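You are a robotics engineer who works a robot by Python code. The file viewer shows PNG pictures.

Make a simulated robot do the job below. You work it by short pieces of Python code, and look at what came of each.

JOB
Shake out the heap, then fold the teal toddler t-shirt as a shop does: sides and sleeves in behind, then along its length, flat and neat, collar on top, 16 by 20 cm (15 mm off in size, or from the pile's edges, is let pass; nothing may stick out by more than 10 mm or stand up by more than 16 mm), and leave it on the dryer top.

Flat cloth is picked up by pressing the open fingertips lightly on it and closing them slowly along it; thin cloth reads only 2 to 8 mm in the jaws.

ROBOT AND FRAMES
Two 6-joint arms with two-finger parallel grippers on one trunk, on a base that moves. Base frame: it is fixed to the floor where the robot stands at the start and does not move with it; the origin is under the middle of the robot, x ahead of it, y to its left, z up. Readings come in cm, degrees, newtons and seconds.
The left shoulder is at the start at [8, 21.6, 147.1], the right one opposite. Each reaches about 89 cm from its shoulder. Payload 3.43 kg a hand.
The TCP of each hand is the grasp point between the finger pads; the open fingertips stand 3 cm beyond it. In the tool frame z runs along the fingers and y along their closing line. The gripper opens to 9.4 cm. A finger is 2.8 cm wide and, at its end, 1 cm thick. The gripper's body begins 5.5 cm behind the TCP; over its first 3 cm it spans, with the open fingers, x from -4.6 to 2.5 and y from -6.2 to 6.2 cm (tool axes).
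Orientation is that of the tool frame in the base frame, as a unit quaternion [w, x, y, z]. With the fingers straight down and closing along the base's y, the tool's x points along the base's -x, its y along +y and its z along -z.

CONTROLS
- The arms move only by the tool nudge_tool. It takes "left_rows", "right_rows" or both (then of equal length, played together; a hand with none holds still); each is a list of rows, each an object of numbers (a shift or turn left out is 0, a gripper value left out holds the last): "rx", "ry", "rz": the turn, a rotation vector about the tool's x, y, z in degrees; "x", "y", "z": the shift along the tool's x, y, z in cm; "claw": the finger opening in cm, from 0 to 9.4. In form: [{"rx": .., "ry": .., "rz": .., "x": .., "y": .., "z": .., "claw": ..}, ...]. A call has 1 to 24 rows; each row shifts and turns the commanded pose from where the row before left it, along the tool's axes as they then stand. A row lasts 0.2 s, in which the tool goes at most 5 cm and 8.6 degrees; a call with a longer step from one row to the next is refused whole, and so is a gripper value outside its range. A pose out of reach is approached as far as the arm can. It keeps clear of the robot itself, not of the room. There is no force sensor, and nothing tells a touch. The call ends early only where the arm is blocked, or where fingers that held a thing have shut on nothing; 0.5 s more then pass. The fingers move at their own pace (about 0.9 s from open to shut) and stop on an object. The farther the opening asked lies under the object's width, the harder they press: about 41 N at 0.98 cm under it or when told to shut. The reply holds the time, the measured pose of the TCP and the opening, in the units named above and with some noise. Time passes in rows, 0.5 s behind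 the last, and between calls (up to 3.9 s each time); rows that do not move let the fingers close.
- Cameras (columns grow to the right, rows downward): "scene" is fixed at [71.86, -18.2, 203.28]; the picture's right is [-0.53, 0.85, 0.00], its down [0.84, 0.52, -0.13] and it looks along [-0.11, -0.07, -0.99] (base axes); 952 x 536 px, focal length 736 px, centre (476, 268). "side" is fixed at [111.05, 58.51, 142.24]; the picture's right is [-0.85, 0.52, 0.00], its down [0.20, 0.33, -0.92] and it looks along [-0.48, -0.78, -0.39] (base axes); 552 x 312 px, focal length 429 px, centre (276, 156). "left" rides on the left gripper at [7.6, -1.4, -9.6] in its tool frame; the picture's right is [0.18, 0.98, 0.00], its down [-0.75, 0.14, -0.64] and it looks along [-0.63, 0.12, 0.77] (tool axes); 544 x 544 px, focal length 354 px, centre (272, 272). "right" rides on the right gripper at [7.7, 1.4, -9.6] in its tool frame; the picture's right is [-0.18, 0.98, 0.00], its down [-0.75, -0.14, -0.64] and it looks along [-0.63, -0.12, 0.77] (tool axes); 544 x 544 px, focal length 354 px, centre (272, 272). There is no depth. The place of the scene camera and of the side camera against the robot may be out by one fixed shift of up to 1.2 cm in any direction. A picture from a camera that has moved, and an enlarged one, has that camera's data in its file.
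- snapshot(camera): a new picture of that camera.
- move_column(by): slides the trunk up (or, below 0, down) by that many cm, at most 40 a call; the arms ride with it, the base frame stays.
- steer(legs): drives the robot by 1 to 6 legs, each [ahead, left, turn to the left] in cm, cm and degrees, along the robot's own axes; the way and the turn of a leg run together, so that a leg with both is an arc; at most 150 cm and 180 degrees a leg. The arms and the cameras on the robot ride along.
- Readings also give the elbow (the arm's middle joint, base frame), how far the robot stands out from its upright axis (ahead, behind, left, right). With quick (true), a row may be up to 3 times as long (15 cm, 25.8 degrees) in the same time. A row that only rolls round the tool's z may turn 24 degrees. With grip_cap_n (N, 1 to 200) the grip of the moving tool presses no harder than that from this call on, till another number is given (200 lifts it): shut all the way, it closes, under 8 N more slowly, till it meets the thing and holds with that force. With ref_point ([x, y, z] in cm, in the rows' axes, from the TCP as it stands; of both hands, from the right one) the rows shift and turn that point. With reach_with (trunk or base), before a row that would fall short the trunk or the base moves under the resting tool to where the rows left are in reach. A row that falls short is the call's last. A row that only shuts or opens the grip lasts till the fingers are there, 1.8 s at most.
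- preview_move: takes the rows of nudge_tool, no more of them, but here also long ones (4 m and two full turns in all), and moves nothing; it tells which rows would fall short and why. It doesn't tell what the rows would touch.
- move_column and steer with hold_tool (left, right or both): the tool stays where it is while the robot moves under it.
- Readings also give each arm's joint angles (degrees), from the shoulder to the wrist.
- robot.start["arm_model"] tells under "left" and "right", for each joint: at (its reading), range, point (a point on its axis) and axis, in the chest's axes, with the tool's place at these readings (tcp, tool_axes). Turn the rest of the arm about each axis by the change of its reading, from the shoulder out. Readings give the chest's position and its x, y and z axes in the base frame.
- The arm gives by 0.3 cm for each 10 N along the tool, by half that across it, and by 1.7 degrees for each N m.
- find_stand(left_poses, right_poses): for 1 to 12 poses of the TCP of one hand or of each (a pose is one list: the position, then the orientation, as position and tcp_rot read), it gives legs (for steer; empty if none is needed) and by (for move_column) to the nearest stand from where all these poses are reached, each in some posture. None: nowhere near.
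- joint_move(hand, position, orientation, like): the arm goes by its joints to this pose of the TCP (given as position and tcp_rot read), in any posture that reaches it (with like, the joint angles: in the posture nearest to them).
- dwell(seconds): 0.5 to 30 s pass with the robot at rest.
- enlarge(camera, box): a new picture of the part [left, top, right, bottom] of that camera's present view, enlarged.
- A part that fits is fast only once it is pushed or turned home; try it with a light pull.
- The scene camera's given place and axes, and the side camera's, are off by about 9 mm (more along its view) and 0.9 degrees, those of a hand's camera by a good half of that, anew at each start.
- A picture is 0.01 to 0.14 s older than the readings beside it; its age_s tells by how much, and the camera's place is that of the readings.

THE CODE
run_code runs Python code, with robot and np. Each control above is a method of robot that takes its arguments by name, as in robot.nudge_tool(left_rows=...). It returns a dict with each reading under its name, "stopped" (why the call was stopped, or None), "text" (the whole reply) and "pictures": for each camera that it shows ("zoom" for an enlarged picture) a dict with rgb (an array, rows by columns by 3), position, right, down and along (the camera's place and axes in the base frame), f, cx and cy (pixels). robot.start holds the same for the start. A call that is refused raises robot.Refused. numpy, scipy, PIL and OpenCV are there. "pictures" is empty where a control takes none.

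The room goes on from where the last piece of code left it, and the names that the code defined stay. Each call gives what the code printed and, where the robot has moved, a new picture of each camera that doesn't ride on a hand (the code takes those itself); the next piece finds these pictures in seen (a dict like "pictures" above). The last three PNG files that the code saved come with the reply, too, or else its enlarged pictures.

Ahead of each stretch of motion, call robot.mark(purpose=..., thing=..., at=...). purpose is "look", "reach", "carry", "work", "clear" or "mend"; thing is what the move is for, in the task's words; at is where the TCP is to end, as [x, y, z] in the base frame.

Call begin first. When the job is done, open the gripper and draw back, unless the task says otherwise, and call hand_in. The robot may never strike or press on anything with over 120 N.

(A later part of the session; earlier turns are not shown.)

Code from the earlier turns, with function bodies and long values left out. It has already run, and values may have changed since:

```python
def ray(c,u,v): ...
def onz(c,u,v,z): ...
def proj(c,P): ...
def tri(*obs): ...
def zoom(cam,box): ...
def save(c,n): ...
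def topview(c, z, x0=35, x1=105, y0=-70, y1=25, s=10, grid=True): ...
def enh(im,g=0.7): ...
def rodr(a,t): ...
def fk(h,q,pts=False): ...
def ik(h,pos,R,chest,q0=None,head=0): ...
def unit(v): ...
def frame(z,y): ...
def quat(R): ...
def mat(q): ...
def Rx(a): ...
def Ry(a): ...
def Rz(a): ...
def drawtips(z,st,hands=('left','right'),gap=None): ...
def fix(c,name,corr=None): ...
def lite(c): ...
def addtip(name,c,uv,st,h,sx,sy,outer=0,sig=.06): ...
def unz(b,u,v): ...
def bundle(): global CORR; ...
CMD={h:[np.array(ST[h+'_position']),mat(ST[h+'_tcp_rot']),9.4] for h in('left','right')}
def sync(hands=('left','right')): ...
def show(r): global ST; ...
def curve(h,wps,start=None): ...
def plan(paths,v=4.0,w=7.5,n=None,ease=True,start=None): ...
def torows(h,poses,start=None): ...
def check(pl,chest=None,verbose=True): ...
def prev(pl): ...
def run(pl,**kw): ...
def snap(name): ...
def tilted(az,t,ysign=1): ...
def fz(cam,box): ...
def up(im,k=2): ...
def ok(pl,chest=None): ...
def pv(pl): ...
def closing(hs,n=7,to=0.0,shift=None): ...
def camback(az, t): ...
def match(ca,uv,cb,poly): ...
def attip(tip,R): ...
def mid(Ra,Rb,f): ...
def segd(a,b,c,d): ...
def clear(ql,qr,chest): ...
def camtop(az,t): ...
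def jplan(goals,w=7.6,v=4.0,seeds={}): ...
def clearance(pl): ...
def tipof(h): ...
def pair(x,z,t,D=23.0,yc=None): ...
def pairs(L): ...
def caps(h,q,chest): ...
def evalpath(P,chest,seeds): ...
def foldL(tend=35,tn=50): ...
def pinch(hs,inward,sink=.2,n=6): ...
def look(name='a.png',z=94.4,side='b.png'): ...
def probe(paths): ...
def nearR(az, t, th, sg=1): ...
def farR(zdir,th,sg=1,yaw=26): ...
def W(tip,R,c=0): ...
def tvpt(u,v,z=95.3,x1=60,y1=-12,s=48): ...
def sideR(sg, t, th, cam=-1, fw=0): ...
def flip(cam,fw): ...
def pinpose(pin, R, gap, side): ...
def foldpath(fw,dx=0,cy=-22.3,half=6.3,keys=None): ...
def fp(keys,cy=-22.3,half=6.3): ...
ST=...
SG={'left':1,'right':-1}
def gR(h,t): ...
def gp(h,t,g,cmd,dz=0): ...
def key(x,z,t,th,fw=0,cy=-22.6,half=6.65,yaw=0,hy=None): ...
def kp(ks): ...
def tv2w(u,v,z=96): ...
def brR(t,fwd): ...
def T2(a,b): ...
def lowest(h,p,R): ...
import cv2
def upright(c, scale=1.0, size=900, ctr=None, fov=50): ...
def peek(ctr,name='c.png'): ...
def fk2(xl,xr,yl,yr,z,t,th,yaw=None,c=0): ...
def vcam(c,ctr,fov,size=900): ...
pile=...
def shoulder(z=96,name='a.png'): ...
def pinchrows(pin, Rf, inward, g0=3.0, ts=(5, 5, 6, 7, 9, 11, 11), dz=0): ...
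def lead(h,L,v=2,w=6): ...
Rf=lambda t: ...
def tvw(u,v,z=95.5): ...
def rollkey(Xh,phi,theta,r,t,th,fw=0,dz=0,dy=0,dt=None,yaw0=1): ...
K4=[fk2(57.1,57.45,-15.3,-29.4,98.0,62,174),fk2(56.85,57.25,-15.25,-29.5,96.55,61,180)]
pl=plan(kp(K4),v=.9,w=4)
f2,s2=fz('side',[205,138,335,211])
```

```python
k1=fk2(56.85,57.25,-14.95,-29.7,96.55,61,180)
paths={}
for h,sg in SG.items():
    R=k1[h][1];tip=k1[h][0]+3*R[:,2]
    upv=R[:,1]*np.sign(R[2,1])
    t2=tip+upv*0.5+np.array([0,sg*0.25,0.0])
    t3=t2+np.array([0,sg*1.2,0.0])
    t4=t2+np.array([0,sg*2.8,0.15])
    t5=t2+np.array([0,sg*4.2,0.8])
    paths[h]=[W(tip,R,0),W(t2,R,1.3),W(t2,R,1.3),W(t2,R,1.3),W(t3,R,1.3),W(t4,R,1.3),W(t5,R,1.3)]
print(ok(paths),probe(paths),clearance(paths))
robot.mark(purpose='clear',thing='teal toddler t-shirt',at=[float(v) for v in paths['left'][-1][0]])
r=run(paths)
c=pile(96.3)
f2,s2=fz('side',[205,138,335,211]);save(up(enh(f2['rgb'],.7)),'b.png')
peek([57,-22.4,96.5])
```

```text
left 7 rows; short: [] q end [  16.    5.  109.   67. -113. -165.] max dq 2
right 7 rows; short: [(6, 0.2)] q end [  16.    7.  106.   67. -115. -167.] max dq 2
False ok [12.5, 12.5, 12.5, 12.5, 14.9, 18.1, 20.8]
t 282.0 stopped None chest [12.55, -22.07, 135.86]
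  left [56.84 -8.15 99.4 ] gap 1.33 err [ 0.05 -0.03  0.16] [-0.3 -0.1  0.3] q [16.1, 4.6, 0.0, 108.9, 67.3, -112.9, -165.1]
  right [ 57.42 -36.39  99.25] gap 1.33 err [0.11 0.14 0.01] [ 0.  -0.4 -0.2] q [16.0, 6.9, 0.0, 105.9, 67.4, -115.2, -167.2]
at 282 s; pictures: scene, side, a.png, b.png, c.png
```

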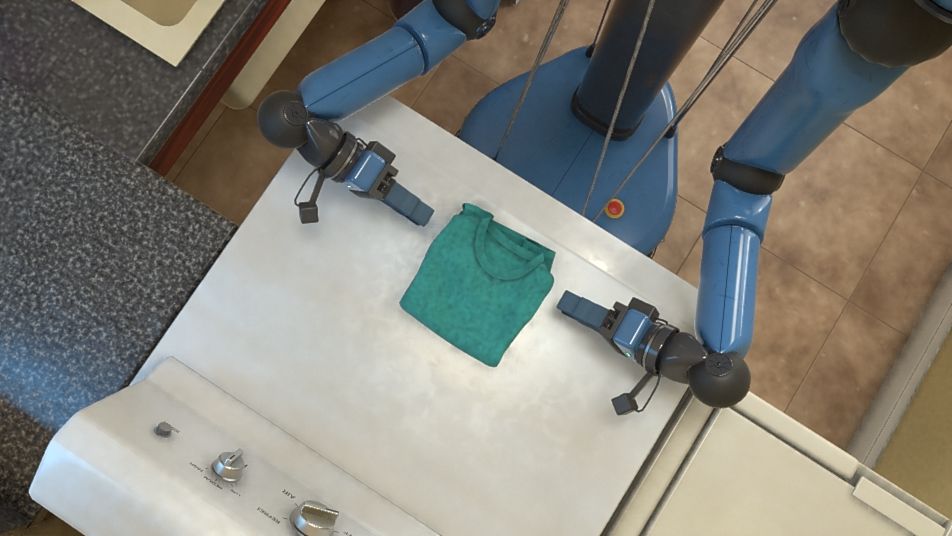

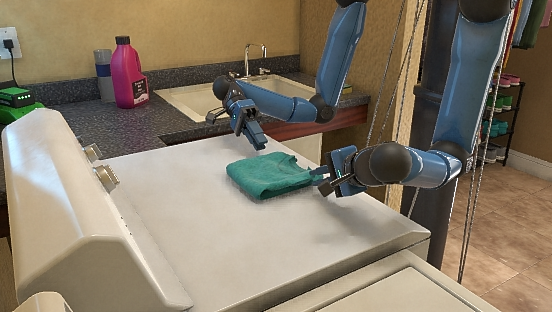

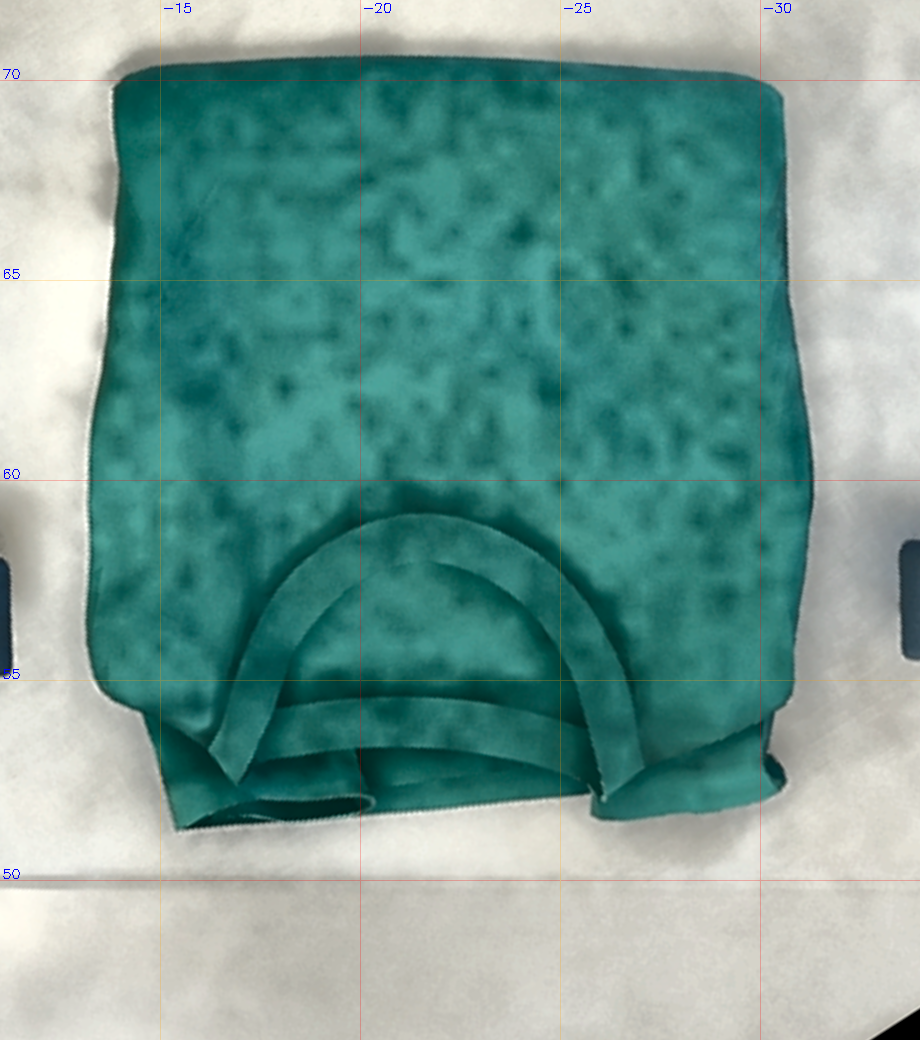

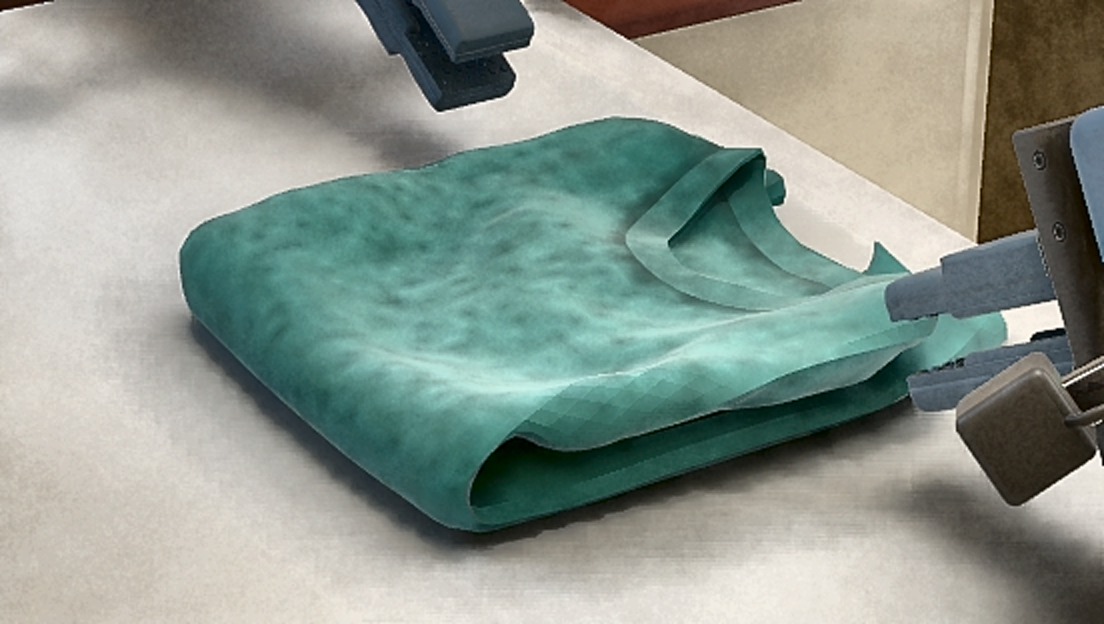

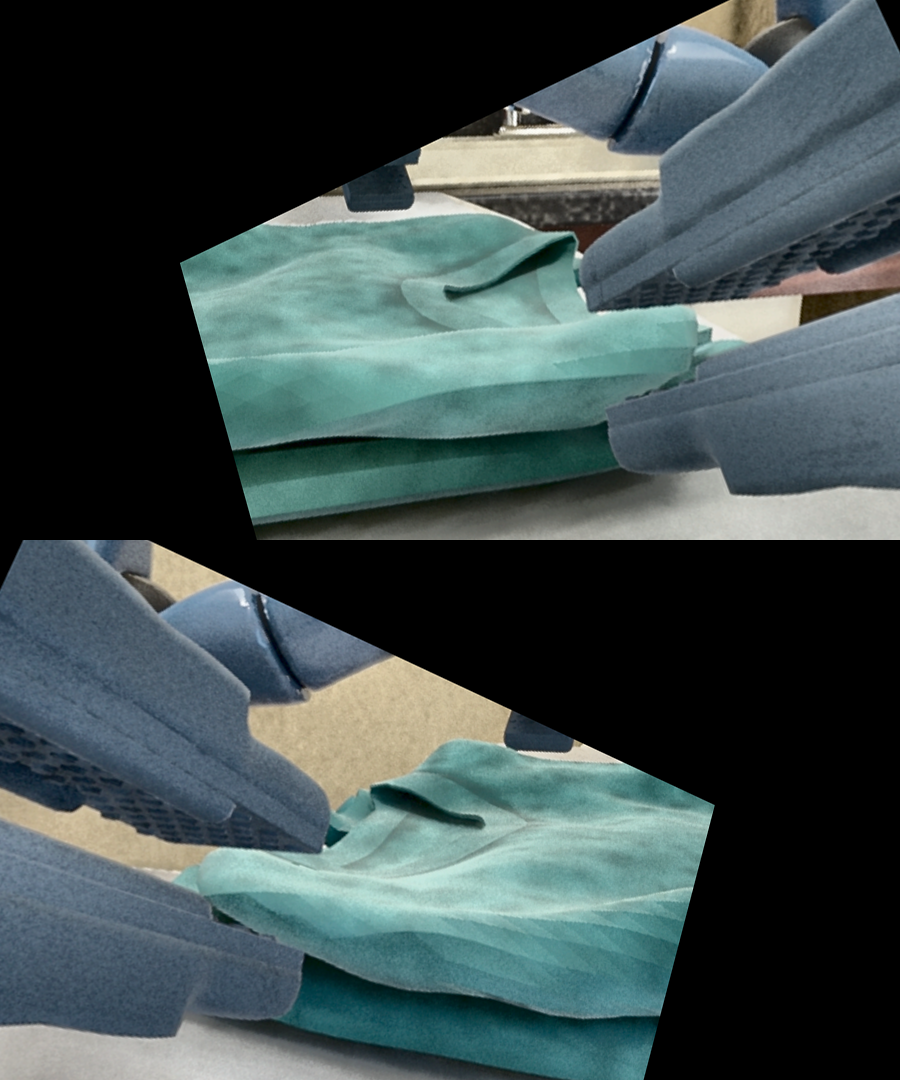

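```python
L0,_=snap('left');R0c,_=snap('right')
print(L0['position'],R0c['position'])
save(np.hstack([cv2.resize(enh(L0['rgb'],.8),None,fx=1.6,fy=1.6,interpolation=cv2.INTER_CUBIC),cv2.resize(enh(R0c['rgb'],.8),None,fx=1.6,fy=1.6,interpolation=cv2.INTER_CUBIC)]),'a.png')
```

```text
[ 63.52503849   0.77506381 102.38148304] [ 64.37576244 -44.64409561 101.99282756]
at 282 s; pictures: a.png
```

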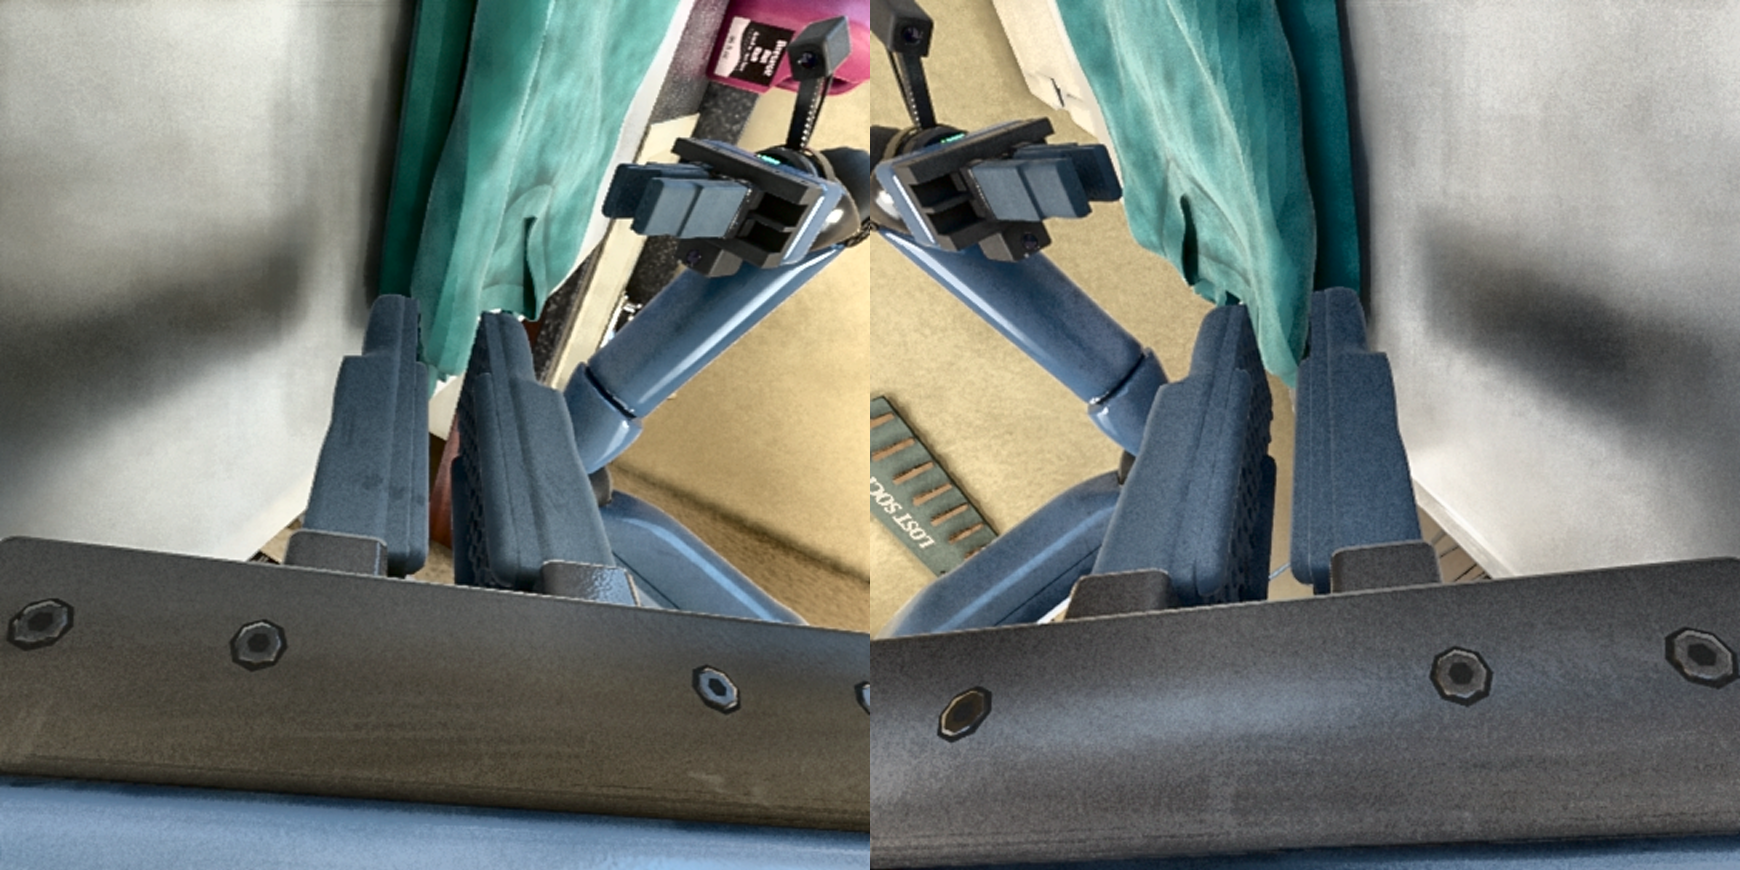

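```python
def wall(c,y,x0=50,x1=72,z0=92.5,z1=99.5,s=55):
    H=int((z1-z0)*s);Wd=int((x1-x0)*s)
    X=x0+(np.arange(Wd)+.5)/s;Z=z1-(np.arange(H)+.5)/s
    P=np.stack(np.broadcast_arrays(X[None,:],np.full((1,1),float(y)),Z[:,None]),-1)
    uv=proj(c,P).astype(np.float32)
    im=cv2.remap(np.ascontiguousarray(enh(c['rgb'],.7)),uv[...,0]-.5,uv[...,1]-.5,cv2.INTER_CUBIC)
    o=im.copy()
    for x in range(int(np.ceil(x0/2)*2),int(x1)+1,2):
        r=int((x-x0)*s);cv2.line(o,(r,0),(r,H),(255,160,0),1)
        for q in(im,o):cv2.putText(q,str(x),(r+2,12),0,.45,(0,0,255),1)
    for z in range(int(np.ceil(z0)),int(z1)+1):
        r=int((z1-z)*s);cv2.line(o,(0,r),(Wd,r),(255,0,0),1)
        for q in(im,o):cv2.putText(q,str(z),(2,r-2),0,.45,(255,255,0),1)
    return cv2.addWeighted(im,.7,o,.3,0)
a,_=fz('left',[140,0,420,280]);b,_=fz('right',[140,0,420,280])
save(np.vstack([wall(a,-13.3),wall(f2,-13.3),wall(b,-31.2)]),'a.png')
```

```text
at 282 s; pictures: a.png
```

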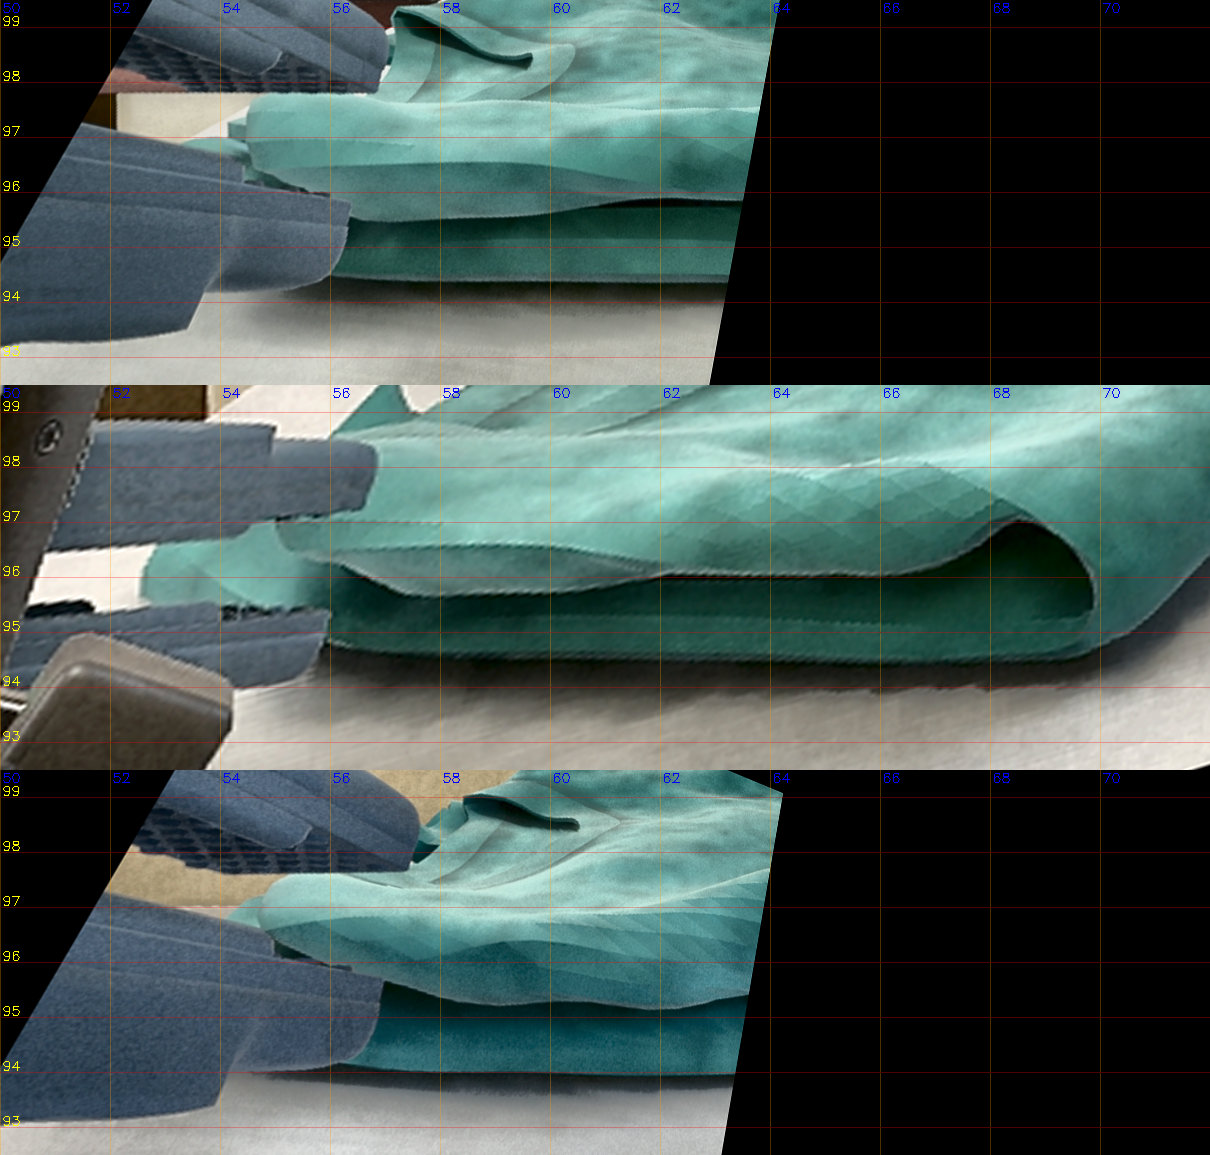

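```python
def tuckpose(h,x,y,z,t,gap):
    # (y,z): lower corner of the finger's end face, camera on top
    sg=SG[h];R=sideR(sg,t,90)
    tip=np.array([x,y,z])+1.4*R[:,0]
    return W(tip,R,gap)
for t in (61,66,70):
    P={'left':[tuckpose('left',58.3,-12.0,96.3,t,3.6),tuckpose('left',58.3,-14.4,95.0,t,3.6)],'right':[tuckpose('right',59,-32.4,96.2,t,3.6),tuckpose('right',59,-30.1,95.0,t,3.6)]}
    print('t',t,lowest('left',*P['left'][1][:2]),np.round(P['left'][0][1],2).tolist())
    for dz in (0,6,12):
        ch=np.array(ST['chest position'])+[0,0,dz]
        pl=plan(P,v=3,w=8)
        print(dz);ok(pl,ch)
```

```text
t 61 (np.float64(95.7), np.float64(90.8)) [[-0.0, 1.0, 0.0], [0.48, 0.0, -0.87], [-0.87, -0.0, -0.48]]
0
left 14 rows; short: [] q end [  11.    5.  101.   64. -107.  -81.] max dq 7
right 14 rows; short: [(0, 0.2), (1, 0.1)] q end [  11.    6.   99.   64. -107.  -81.] max dq 7
6
left 14 rows; short: [] q end [  11.    4.   91.   61. -102.  -91.] max dq 9
right 14 rows; short: [(0, 0.4)] q end [  11.    6.   89.   61. -102.  -91.] max dq 9
12
left 14 rows; short: [(0, 2.6), (1, 0.6)] q end [  11.    6.   78.   60.  -97. -101.] max dq 16
right 14 rows; short: [(0, 3.2), (1, 1.1)] q end [  11.    7.   77.   60.  -97. -101.] max dq 15
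t 66 (np.float64(94.9), np.float64(89.5)) [[-0.0, 1.0, 0.0], [0.41, 0.0, -0.91], [-0.91, -0.0, -0.41]]
0
left 14 rows; short: [] q end [  12.    5.   97.   68. -106.  -83.] max dq 7
right 14 rows; short: [(0, 0.2), (1, 0.2), (2, 0.1)] q end [  12.    6.   96.   68. -106.  -84.] max dq 7
6
left 14 rows; short: [] q end [  12.    5.   87.   66. -102.  -94.] max dq 10
right 14 rows; short: [(0, 0.4)] q end [  12.    6.   85.   66. -102.  -94.] max dq 9
12
left 14 rows; short: [(0, 2.7), (1, 0.6)] q end [  12.    7.   73.   64.  -97. -104.] max dq 16
right 14 rows; short: [(0, 3.2), (1, 1.2)] q end [  12.    8.   72.   64.  -97. -104.] max dq 15
t 70 (np.float64(94.2), np.float64(88.4)) [[-0.0, 1.0, 0.0], [0.34, 0.0, -0.94], [-0.94, -0.0, -0.34]]
0
left 14 rows; short: [] q end [  13.    5.   95.   72. -105.  -85.] max dq 7
right 14 rows; short: [(0, 0.2), (1, 0.2), (2, 0.2), (3, 0.1)] q end [  13.    6.   93.   72. -105.  -86.] max dq 7
6
left 14 rows; short: [] q end [  13.    5.   83.   69. -102.  -96.] max dq 10
right 14 rows; short: [(0, 0.5)] q end [  13.    7.   82.   69. -102.  -96.] max dq 9
12
left 14 rows; short: [(0, 2.7), (1, 0.7)] q end [  13.    8.   69.   67.  -97. -107.] max dq 16
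right 14 rows; short: [(0, 3.3), (1, 1.3)] q end [  13.    9.   67.   67.  -97. -107.] max dq 15
at 282 s; pictures: none, as the robot has not moved
```

```python
def tk(xl,xr,yl,yr,zl,zr,t=61,th=178,c=0):
    return {'left':W([xl,yl,zl],sideR(1,t,th),c),'right':W([xr,yr,zr],sideR(-1,t,th),c)}
ks=[tk(57.7,58.6,-11.7,-32.7,97.5,97.4),tk(58.0,59.2,-12.9,-31.5,97.05,96.9),tk(58.0,59.2,-13.9,-30.55,96.45,96.35),tk(58.0,59.2,-14.9,-29.55,95.85,95.9)]
pl=plan(kp(ks[:2]),v=.9,w=5,ease=False)
st={h:pl[h][-1] for h in pl}
pl2=plan(kp(ks[2:]),v=.6,w=5,start=st,ease=False)
pl={h:pl[h]+pl2[h] for h in pl}
print(ok(pl),probe(pl),clearance(pl),lowest('left',*pl['left'][-1][:2]),[round(float(p[2]),2) for p in pl['left']])
```

```text
left 8 rows; short: [] q end [   9.    5.  105.   65. -107. -165.] max dq 2
right 8 rows; short: [] q end [   9.    7.  102.   65. -107. -165.] max dq 2
True ok [20.1, 19.0, 17.8, 16.4, 15.4, 14.4, 13.4, 12.4] (np.float64(94.5), np.float64(98.1)) [0.72, 0.13, 0.0, 0.0, 0.0, 0.0, 0.0, 0.0]
at 282 s; pictures: scene, side
```

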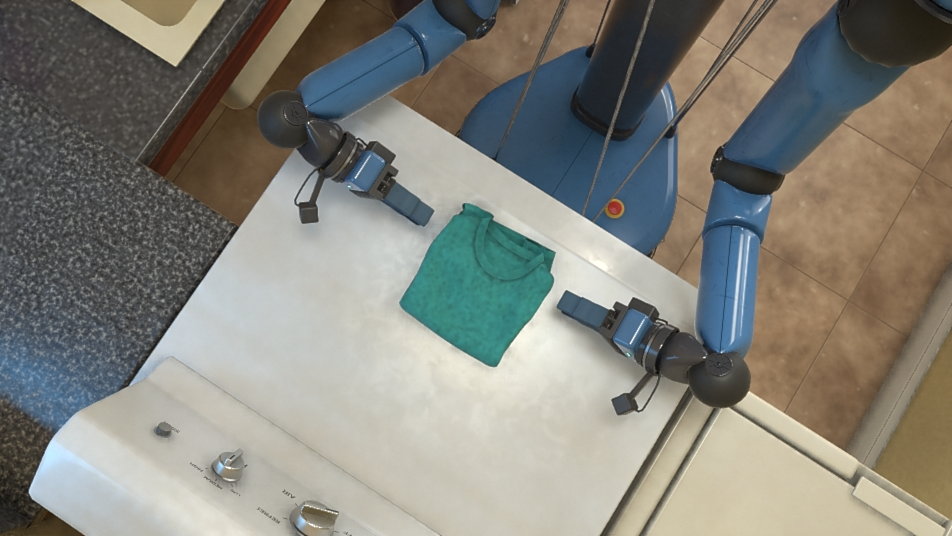

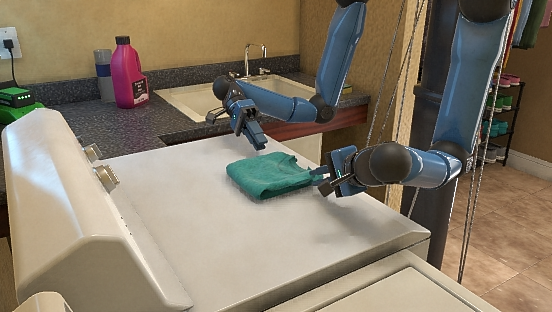

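```python
pl={h:[(p,R,0) for p,R,c in pl[h]] for h in pl}
robot.mark(purpose='work',thing='teal toddler t-shirt',at=[float(v) for v in pl['left'][-1][0]])
r=run(pl)
def views(ctr=(58,-22.4,96.5)):
    global c,f2
    c=pile(96.3)
    f2,s2=fz('side',[205,138,335,211]);save(up(enh(f2['rgb'],.7)),'b.png')
    peek(list(ctr))
views()
```

```text
t 284.1 stopped None chest [12.54, -22.07, 135.86]
  left [ 58.1  -12.25  97.48] gap 0.0 err [0.1  0.03 0.18] [-0.2 -0.2 -0.2] q [9.4, 5.2, 0.0, 104.6, 64.9, -107.3, -165.0]
  right [ 59.18 -32.2   97.43] gap 0.0 err [-0.02 -0.03  0.08] [-0.3  0.1 -0.1] q [9.5, 6.9, 0.0, 102.7, 64.4, -107.4, -165.1]
at 286 s; pictures: scene, side, a.png, b.png, c.png
```

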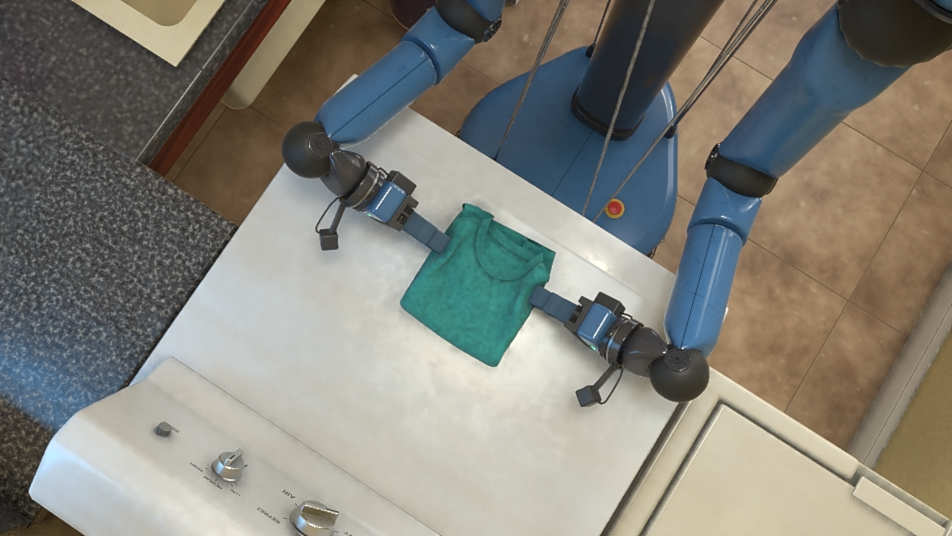

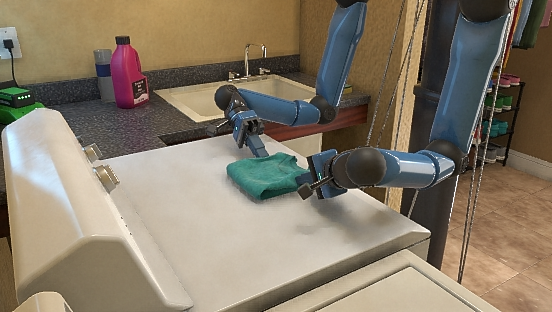

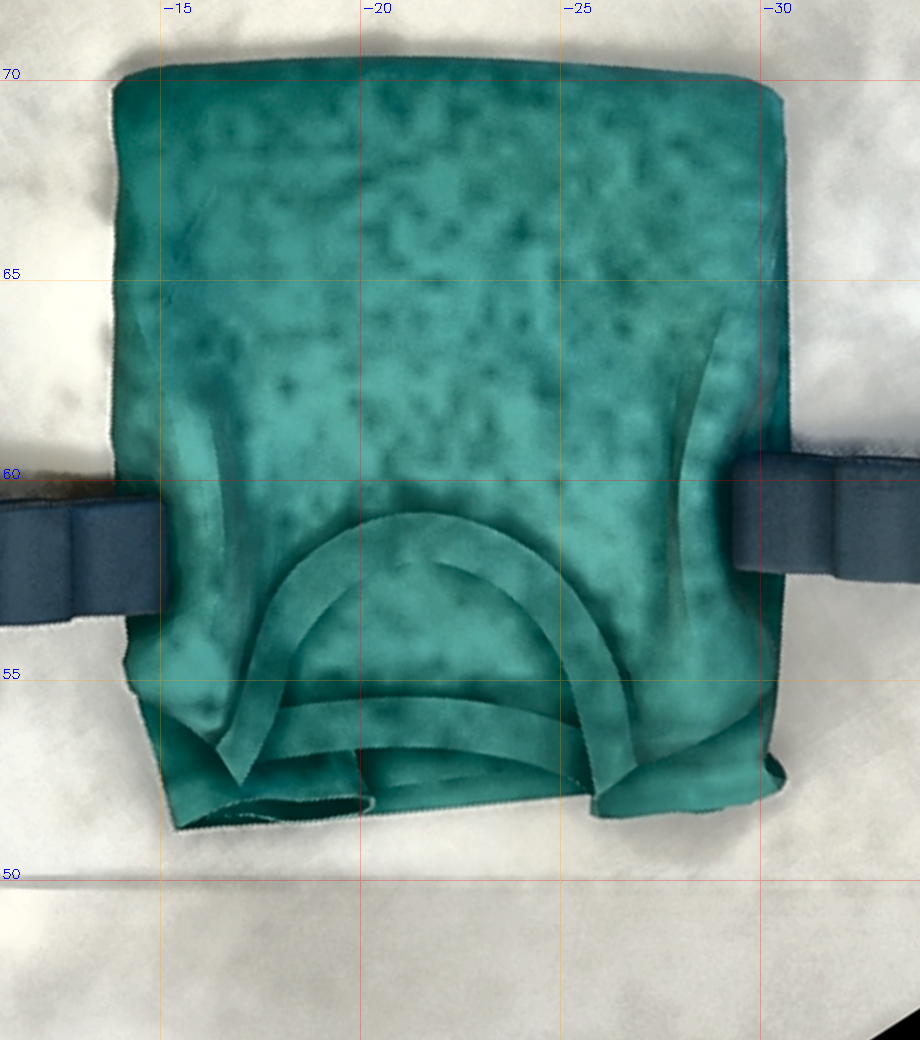

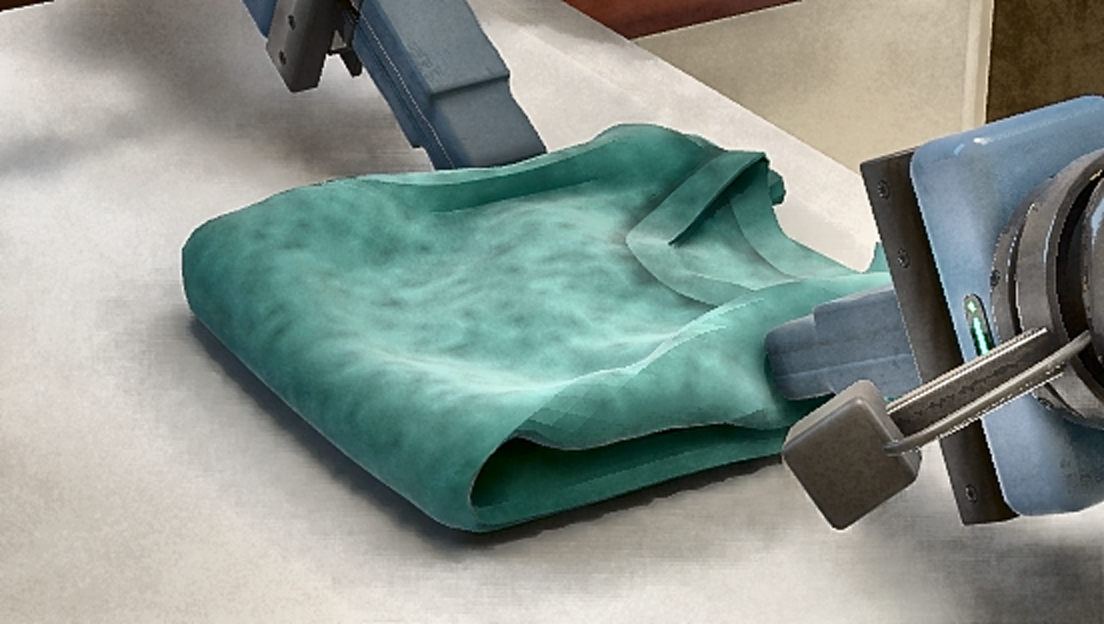

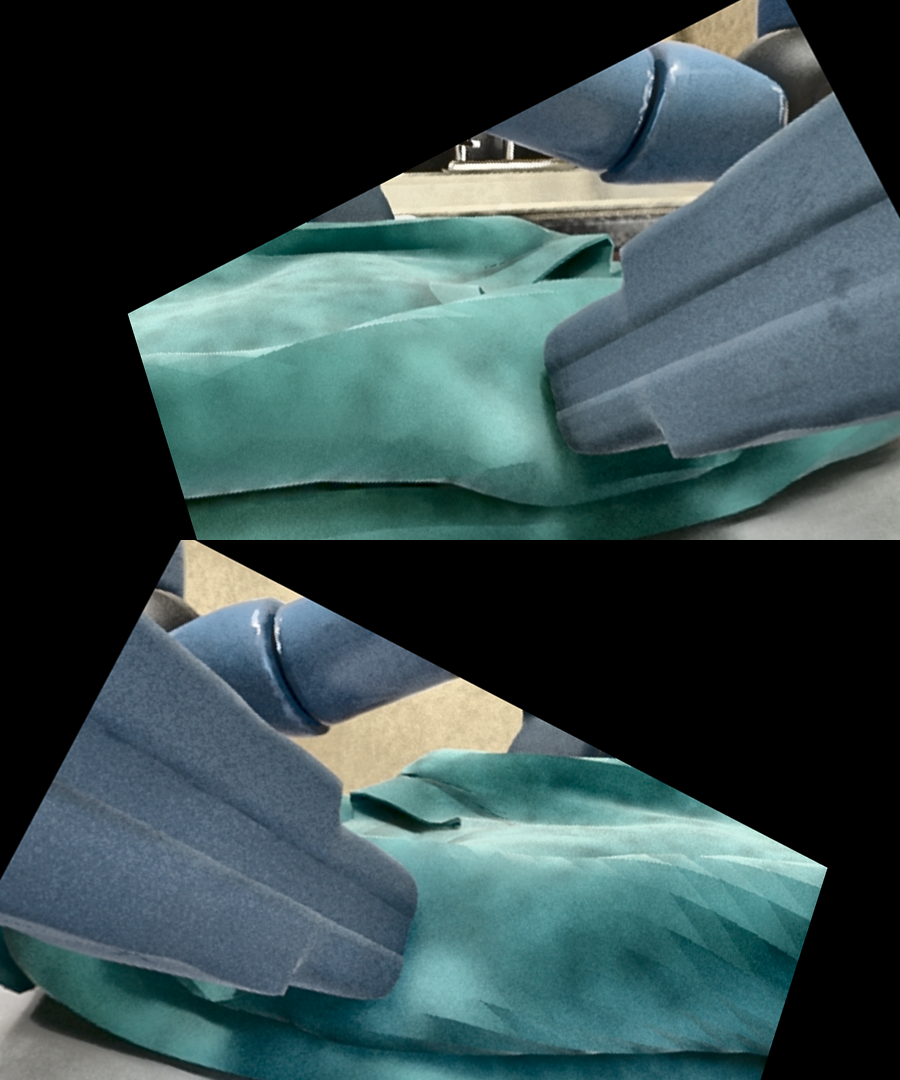

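```python
a,_=fz('left',[110,60,330,280]);b,_=fz('right',[220,60,440,280])
save(np.vstack([upright(a,ctr=[58.5,-14.4,95.8],fov=34,size=1100),upright(b,ctr=[59.5,-30,95.8],fov=34,size=1100)]),'a.png')
f3,_=fz('side',[260,165,325,202]);save(up(enh(f3['rgb'],.7)),'b.png')
```

```text
at 289 s; pictures: a.png, b.png
```

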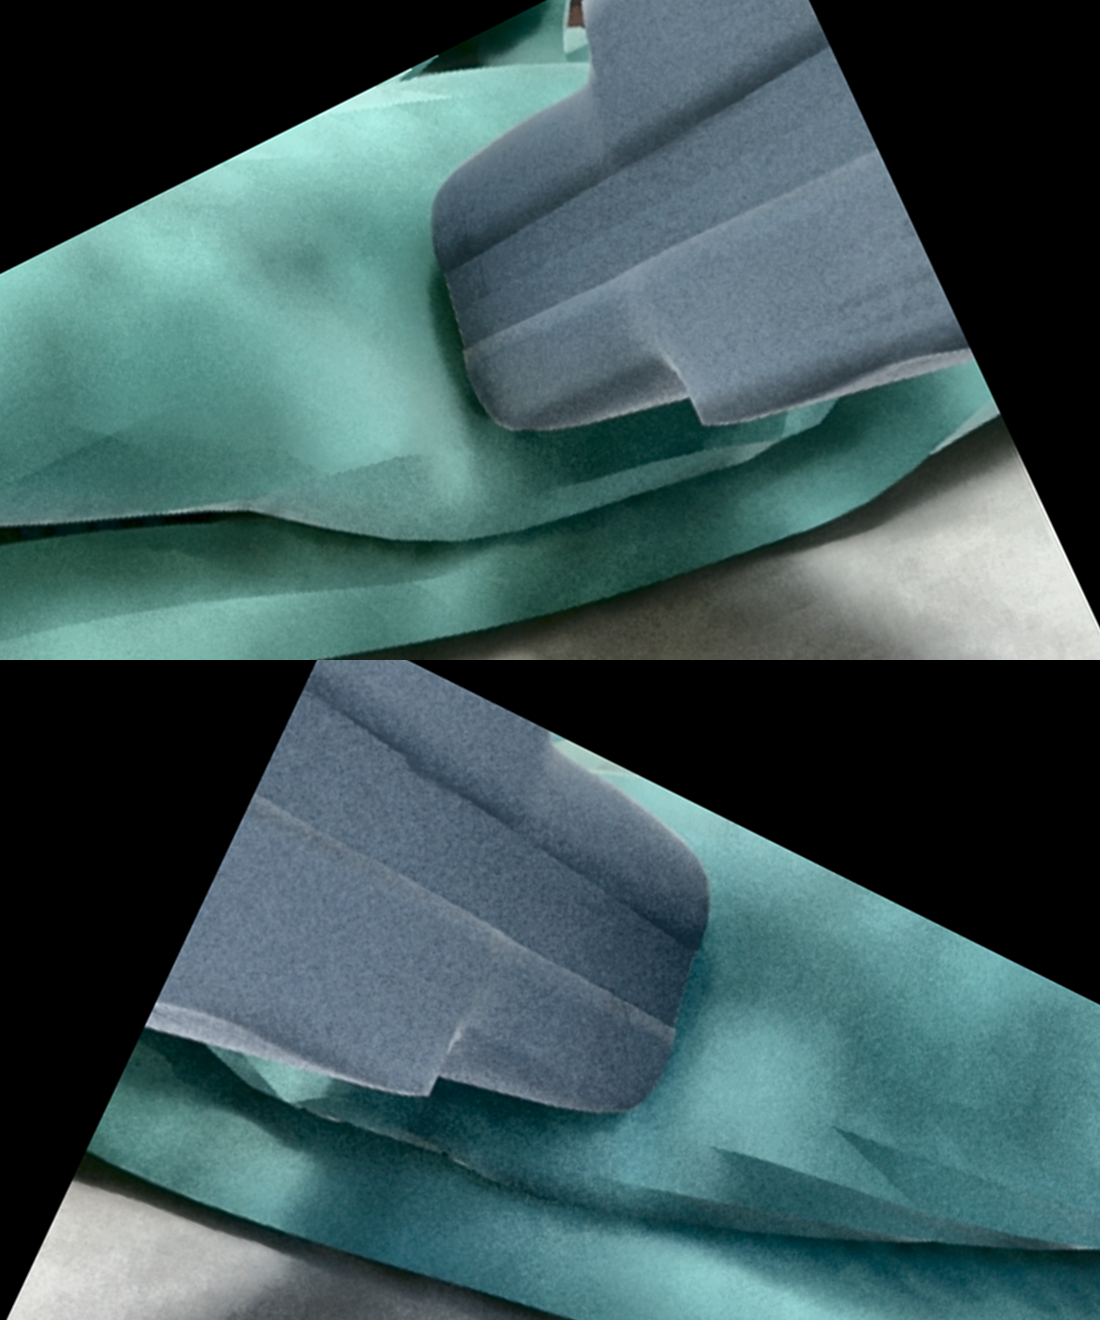

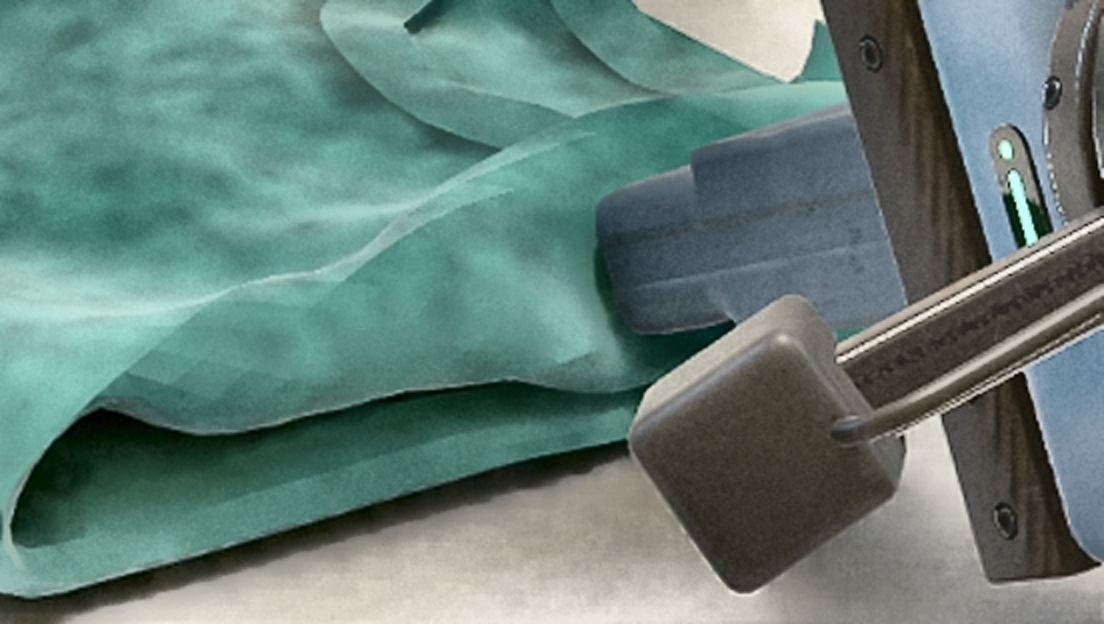

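```python
ks=[tk(58.0,59.2,-15.2,-29.25,95.8,95.85),tk(58.0,59.2,-15.45,-29.0,95.7,95.75),tk(58.0,59.2,-15.45,-29.0,95.35,95.45),tk(58.0,59.2,-15.45,-29.0,95.35,95.45),tk(58.0,59.2,-15.45,-29.0,95.35,95.45)]
ks2=[tk(58.0,59.2,-15.2,-29.25,95.8,95.9),tk(58.0,59.2,-14.3,-30.15,96.4,96.5),tk(58.0,59.2,-13.0,-31.45,97.2,97.3),tk(58.0,59.2,-12.0,-32.5,97.8,97.9)]
pl=kp(ks+ks2)
print(lowest('left',*ks[2]['left'][:2]),lowest('right',*ks[2]['right'][:2]))
assert ok(pl) and probe(pl)=='ok'
robot.mark(purpose='work',thing='teal toddler t-shirt',at=[float(v) for v in pl['left'][-1][0]])
r=run(pl)
views()
```

```text
(np.float64(94.0), np.float64(97.6)) (np.float64(94.1), np.float64(97.7))
left 9 rows; short: [] q end [  14.    7.  106.   67. -112. -164.] max dq 2
right 9 rows; short: [] q end [  14.    9.  104.   67. -112. -164.] max dq 2
t 291.6 stopped None chest [12.56, -22.07, 135.86]
  left [58.08 -9.42 99.4 ] gap 0.0 err [ 0.08 -0.04  0.15] [-0.2 -0.2 -0.2] q [13.6, 6.7, 0.0, 106.2, 66.9, -112.1, -163.6]
  right [ 59.22 -35.18  99.38] gap 0.0 err [ 0.02 -0.06  0.03] [-0.3  0.1 -0.1] q [13.7, 8.6, 0.0, 104.1, 66.3, -112.3, -163.8]
at 292 s; pictures: scene, side, a.png, b.png, c.png
```

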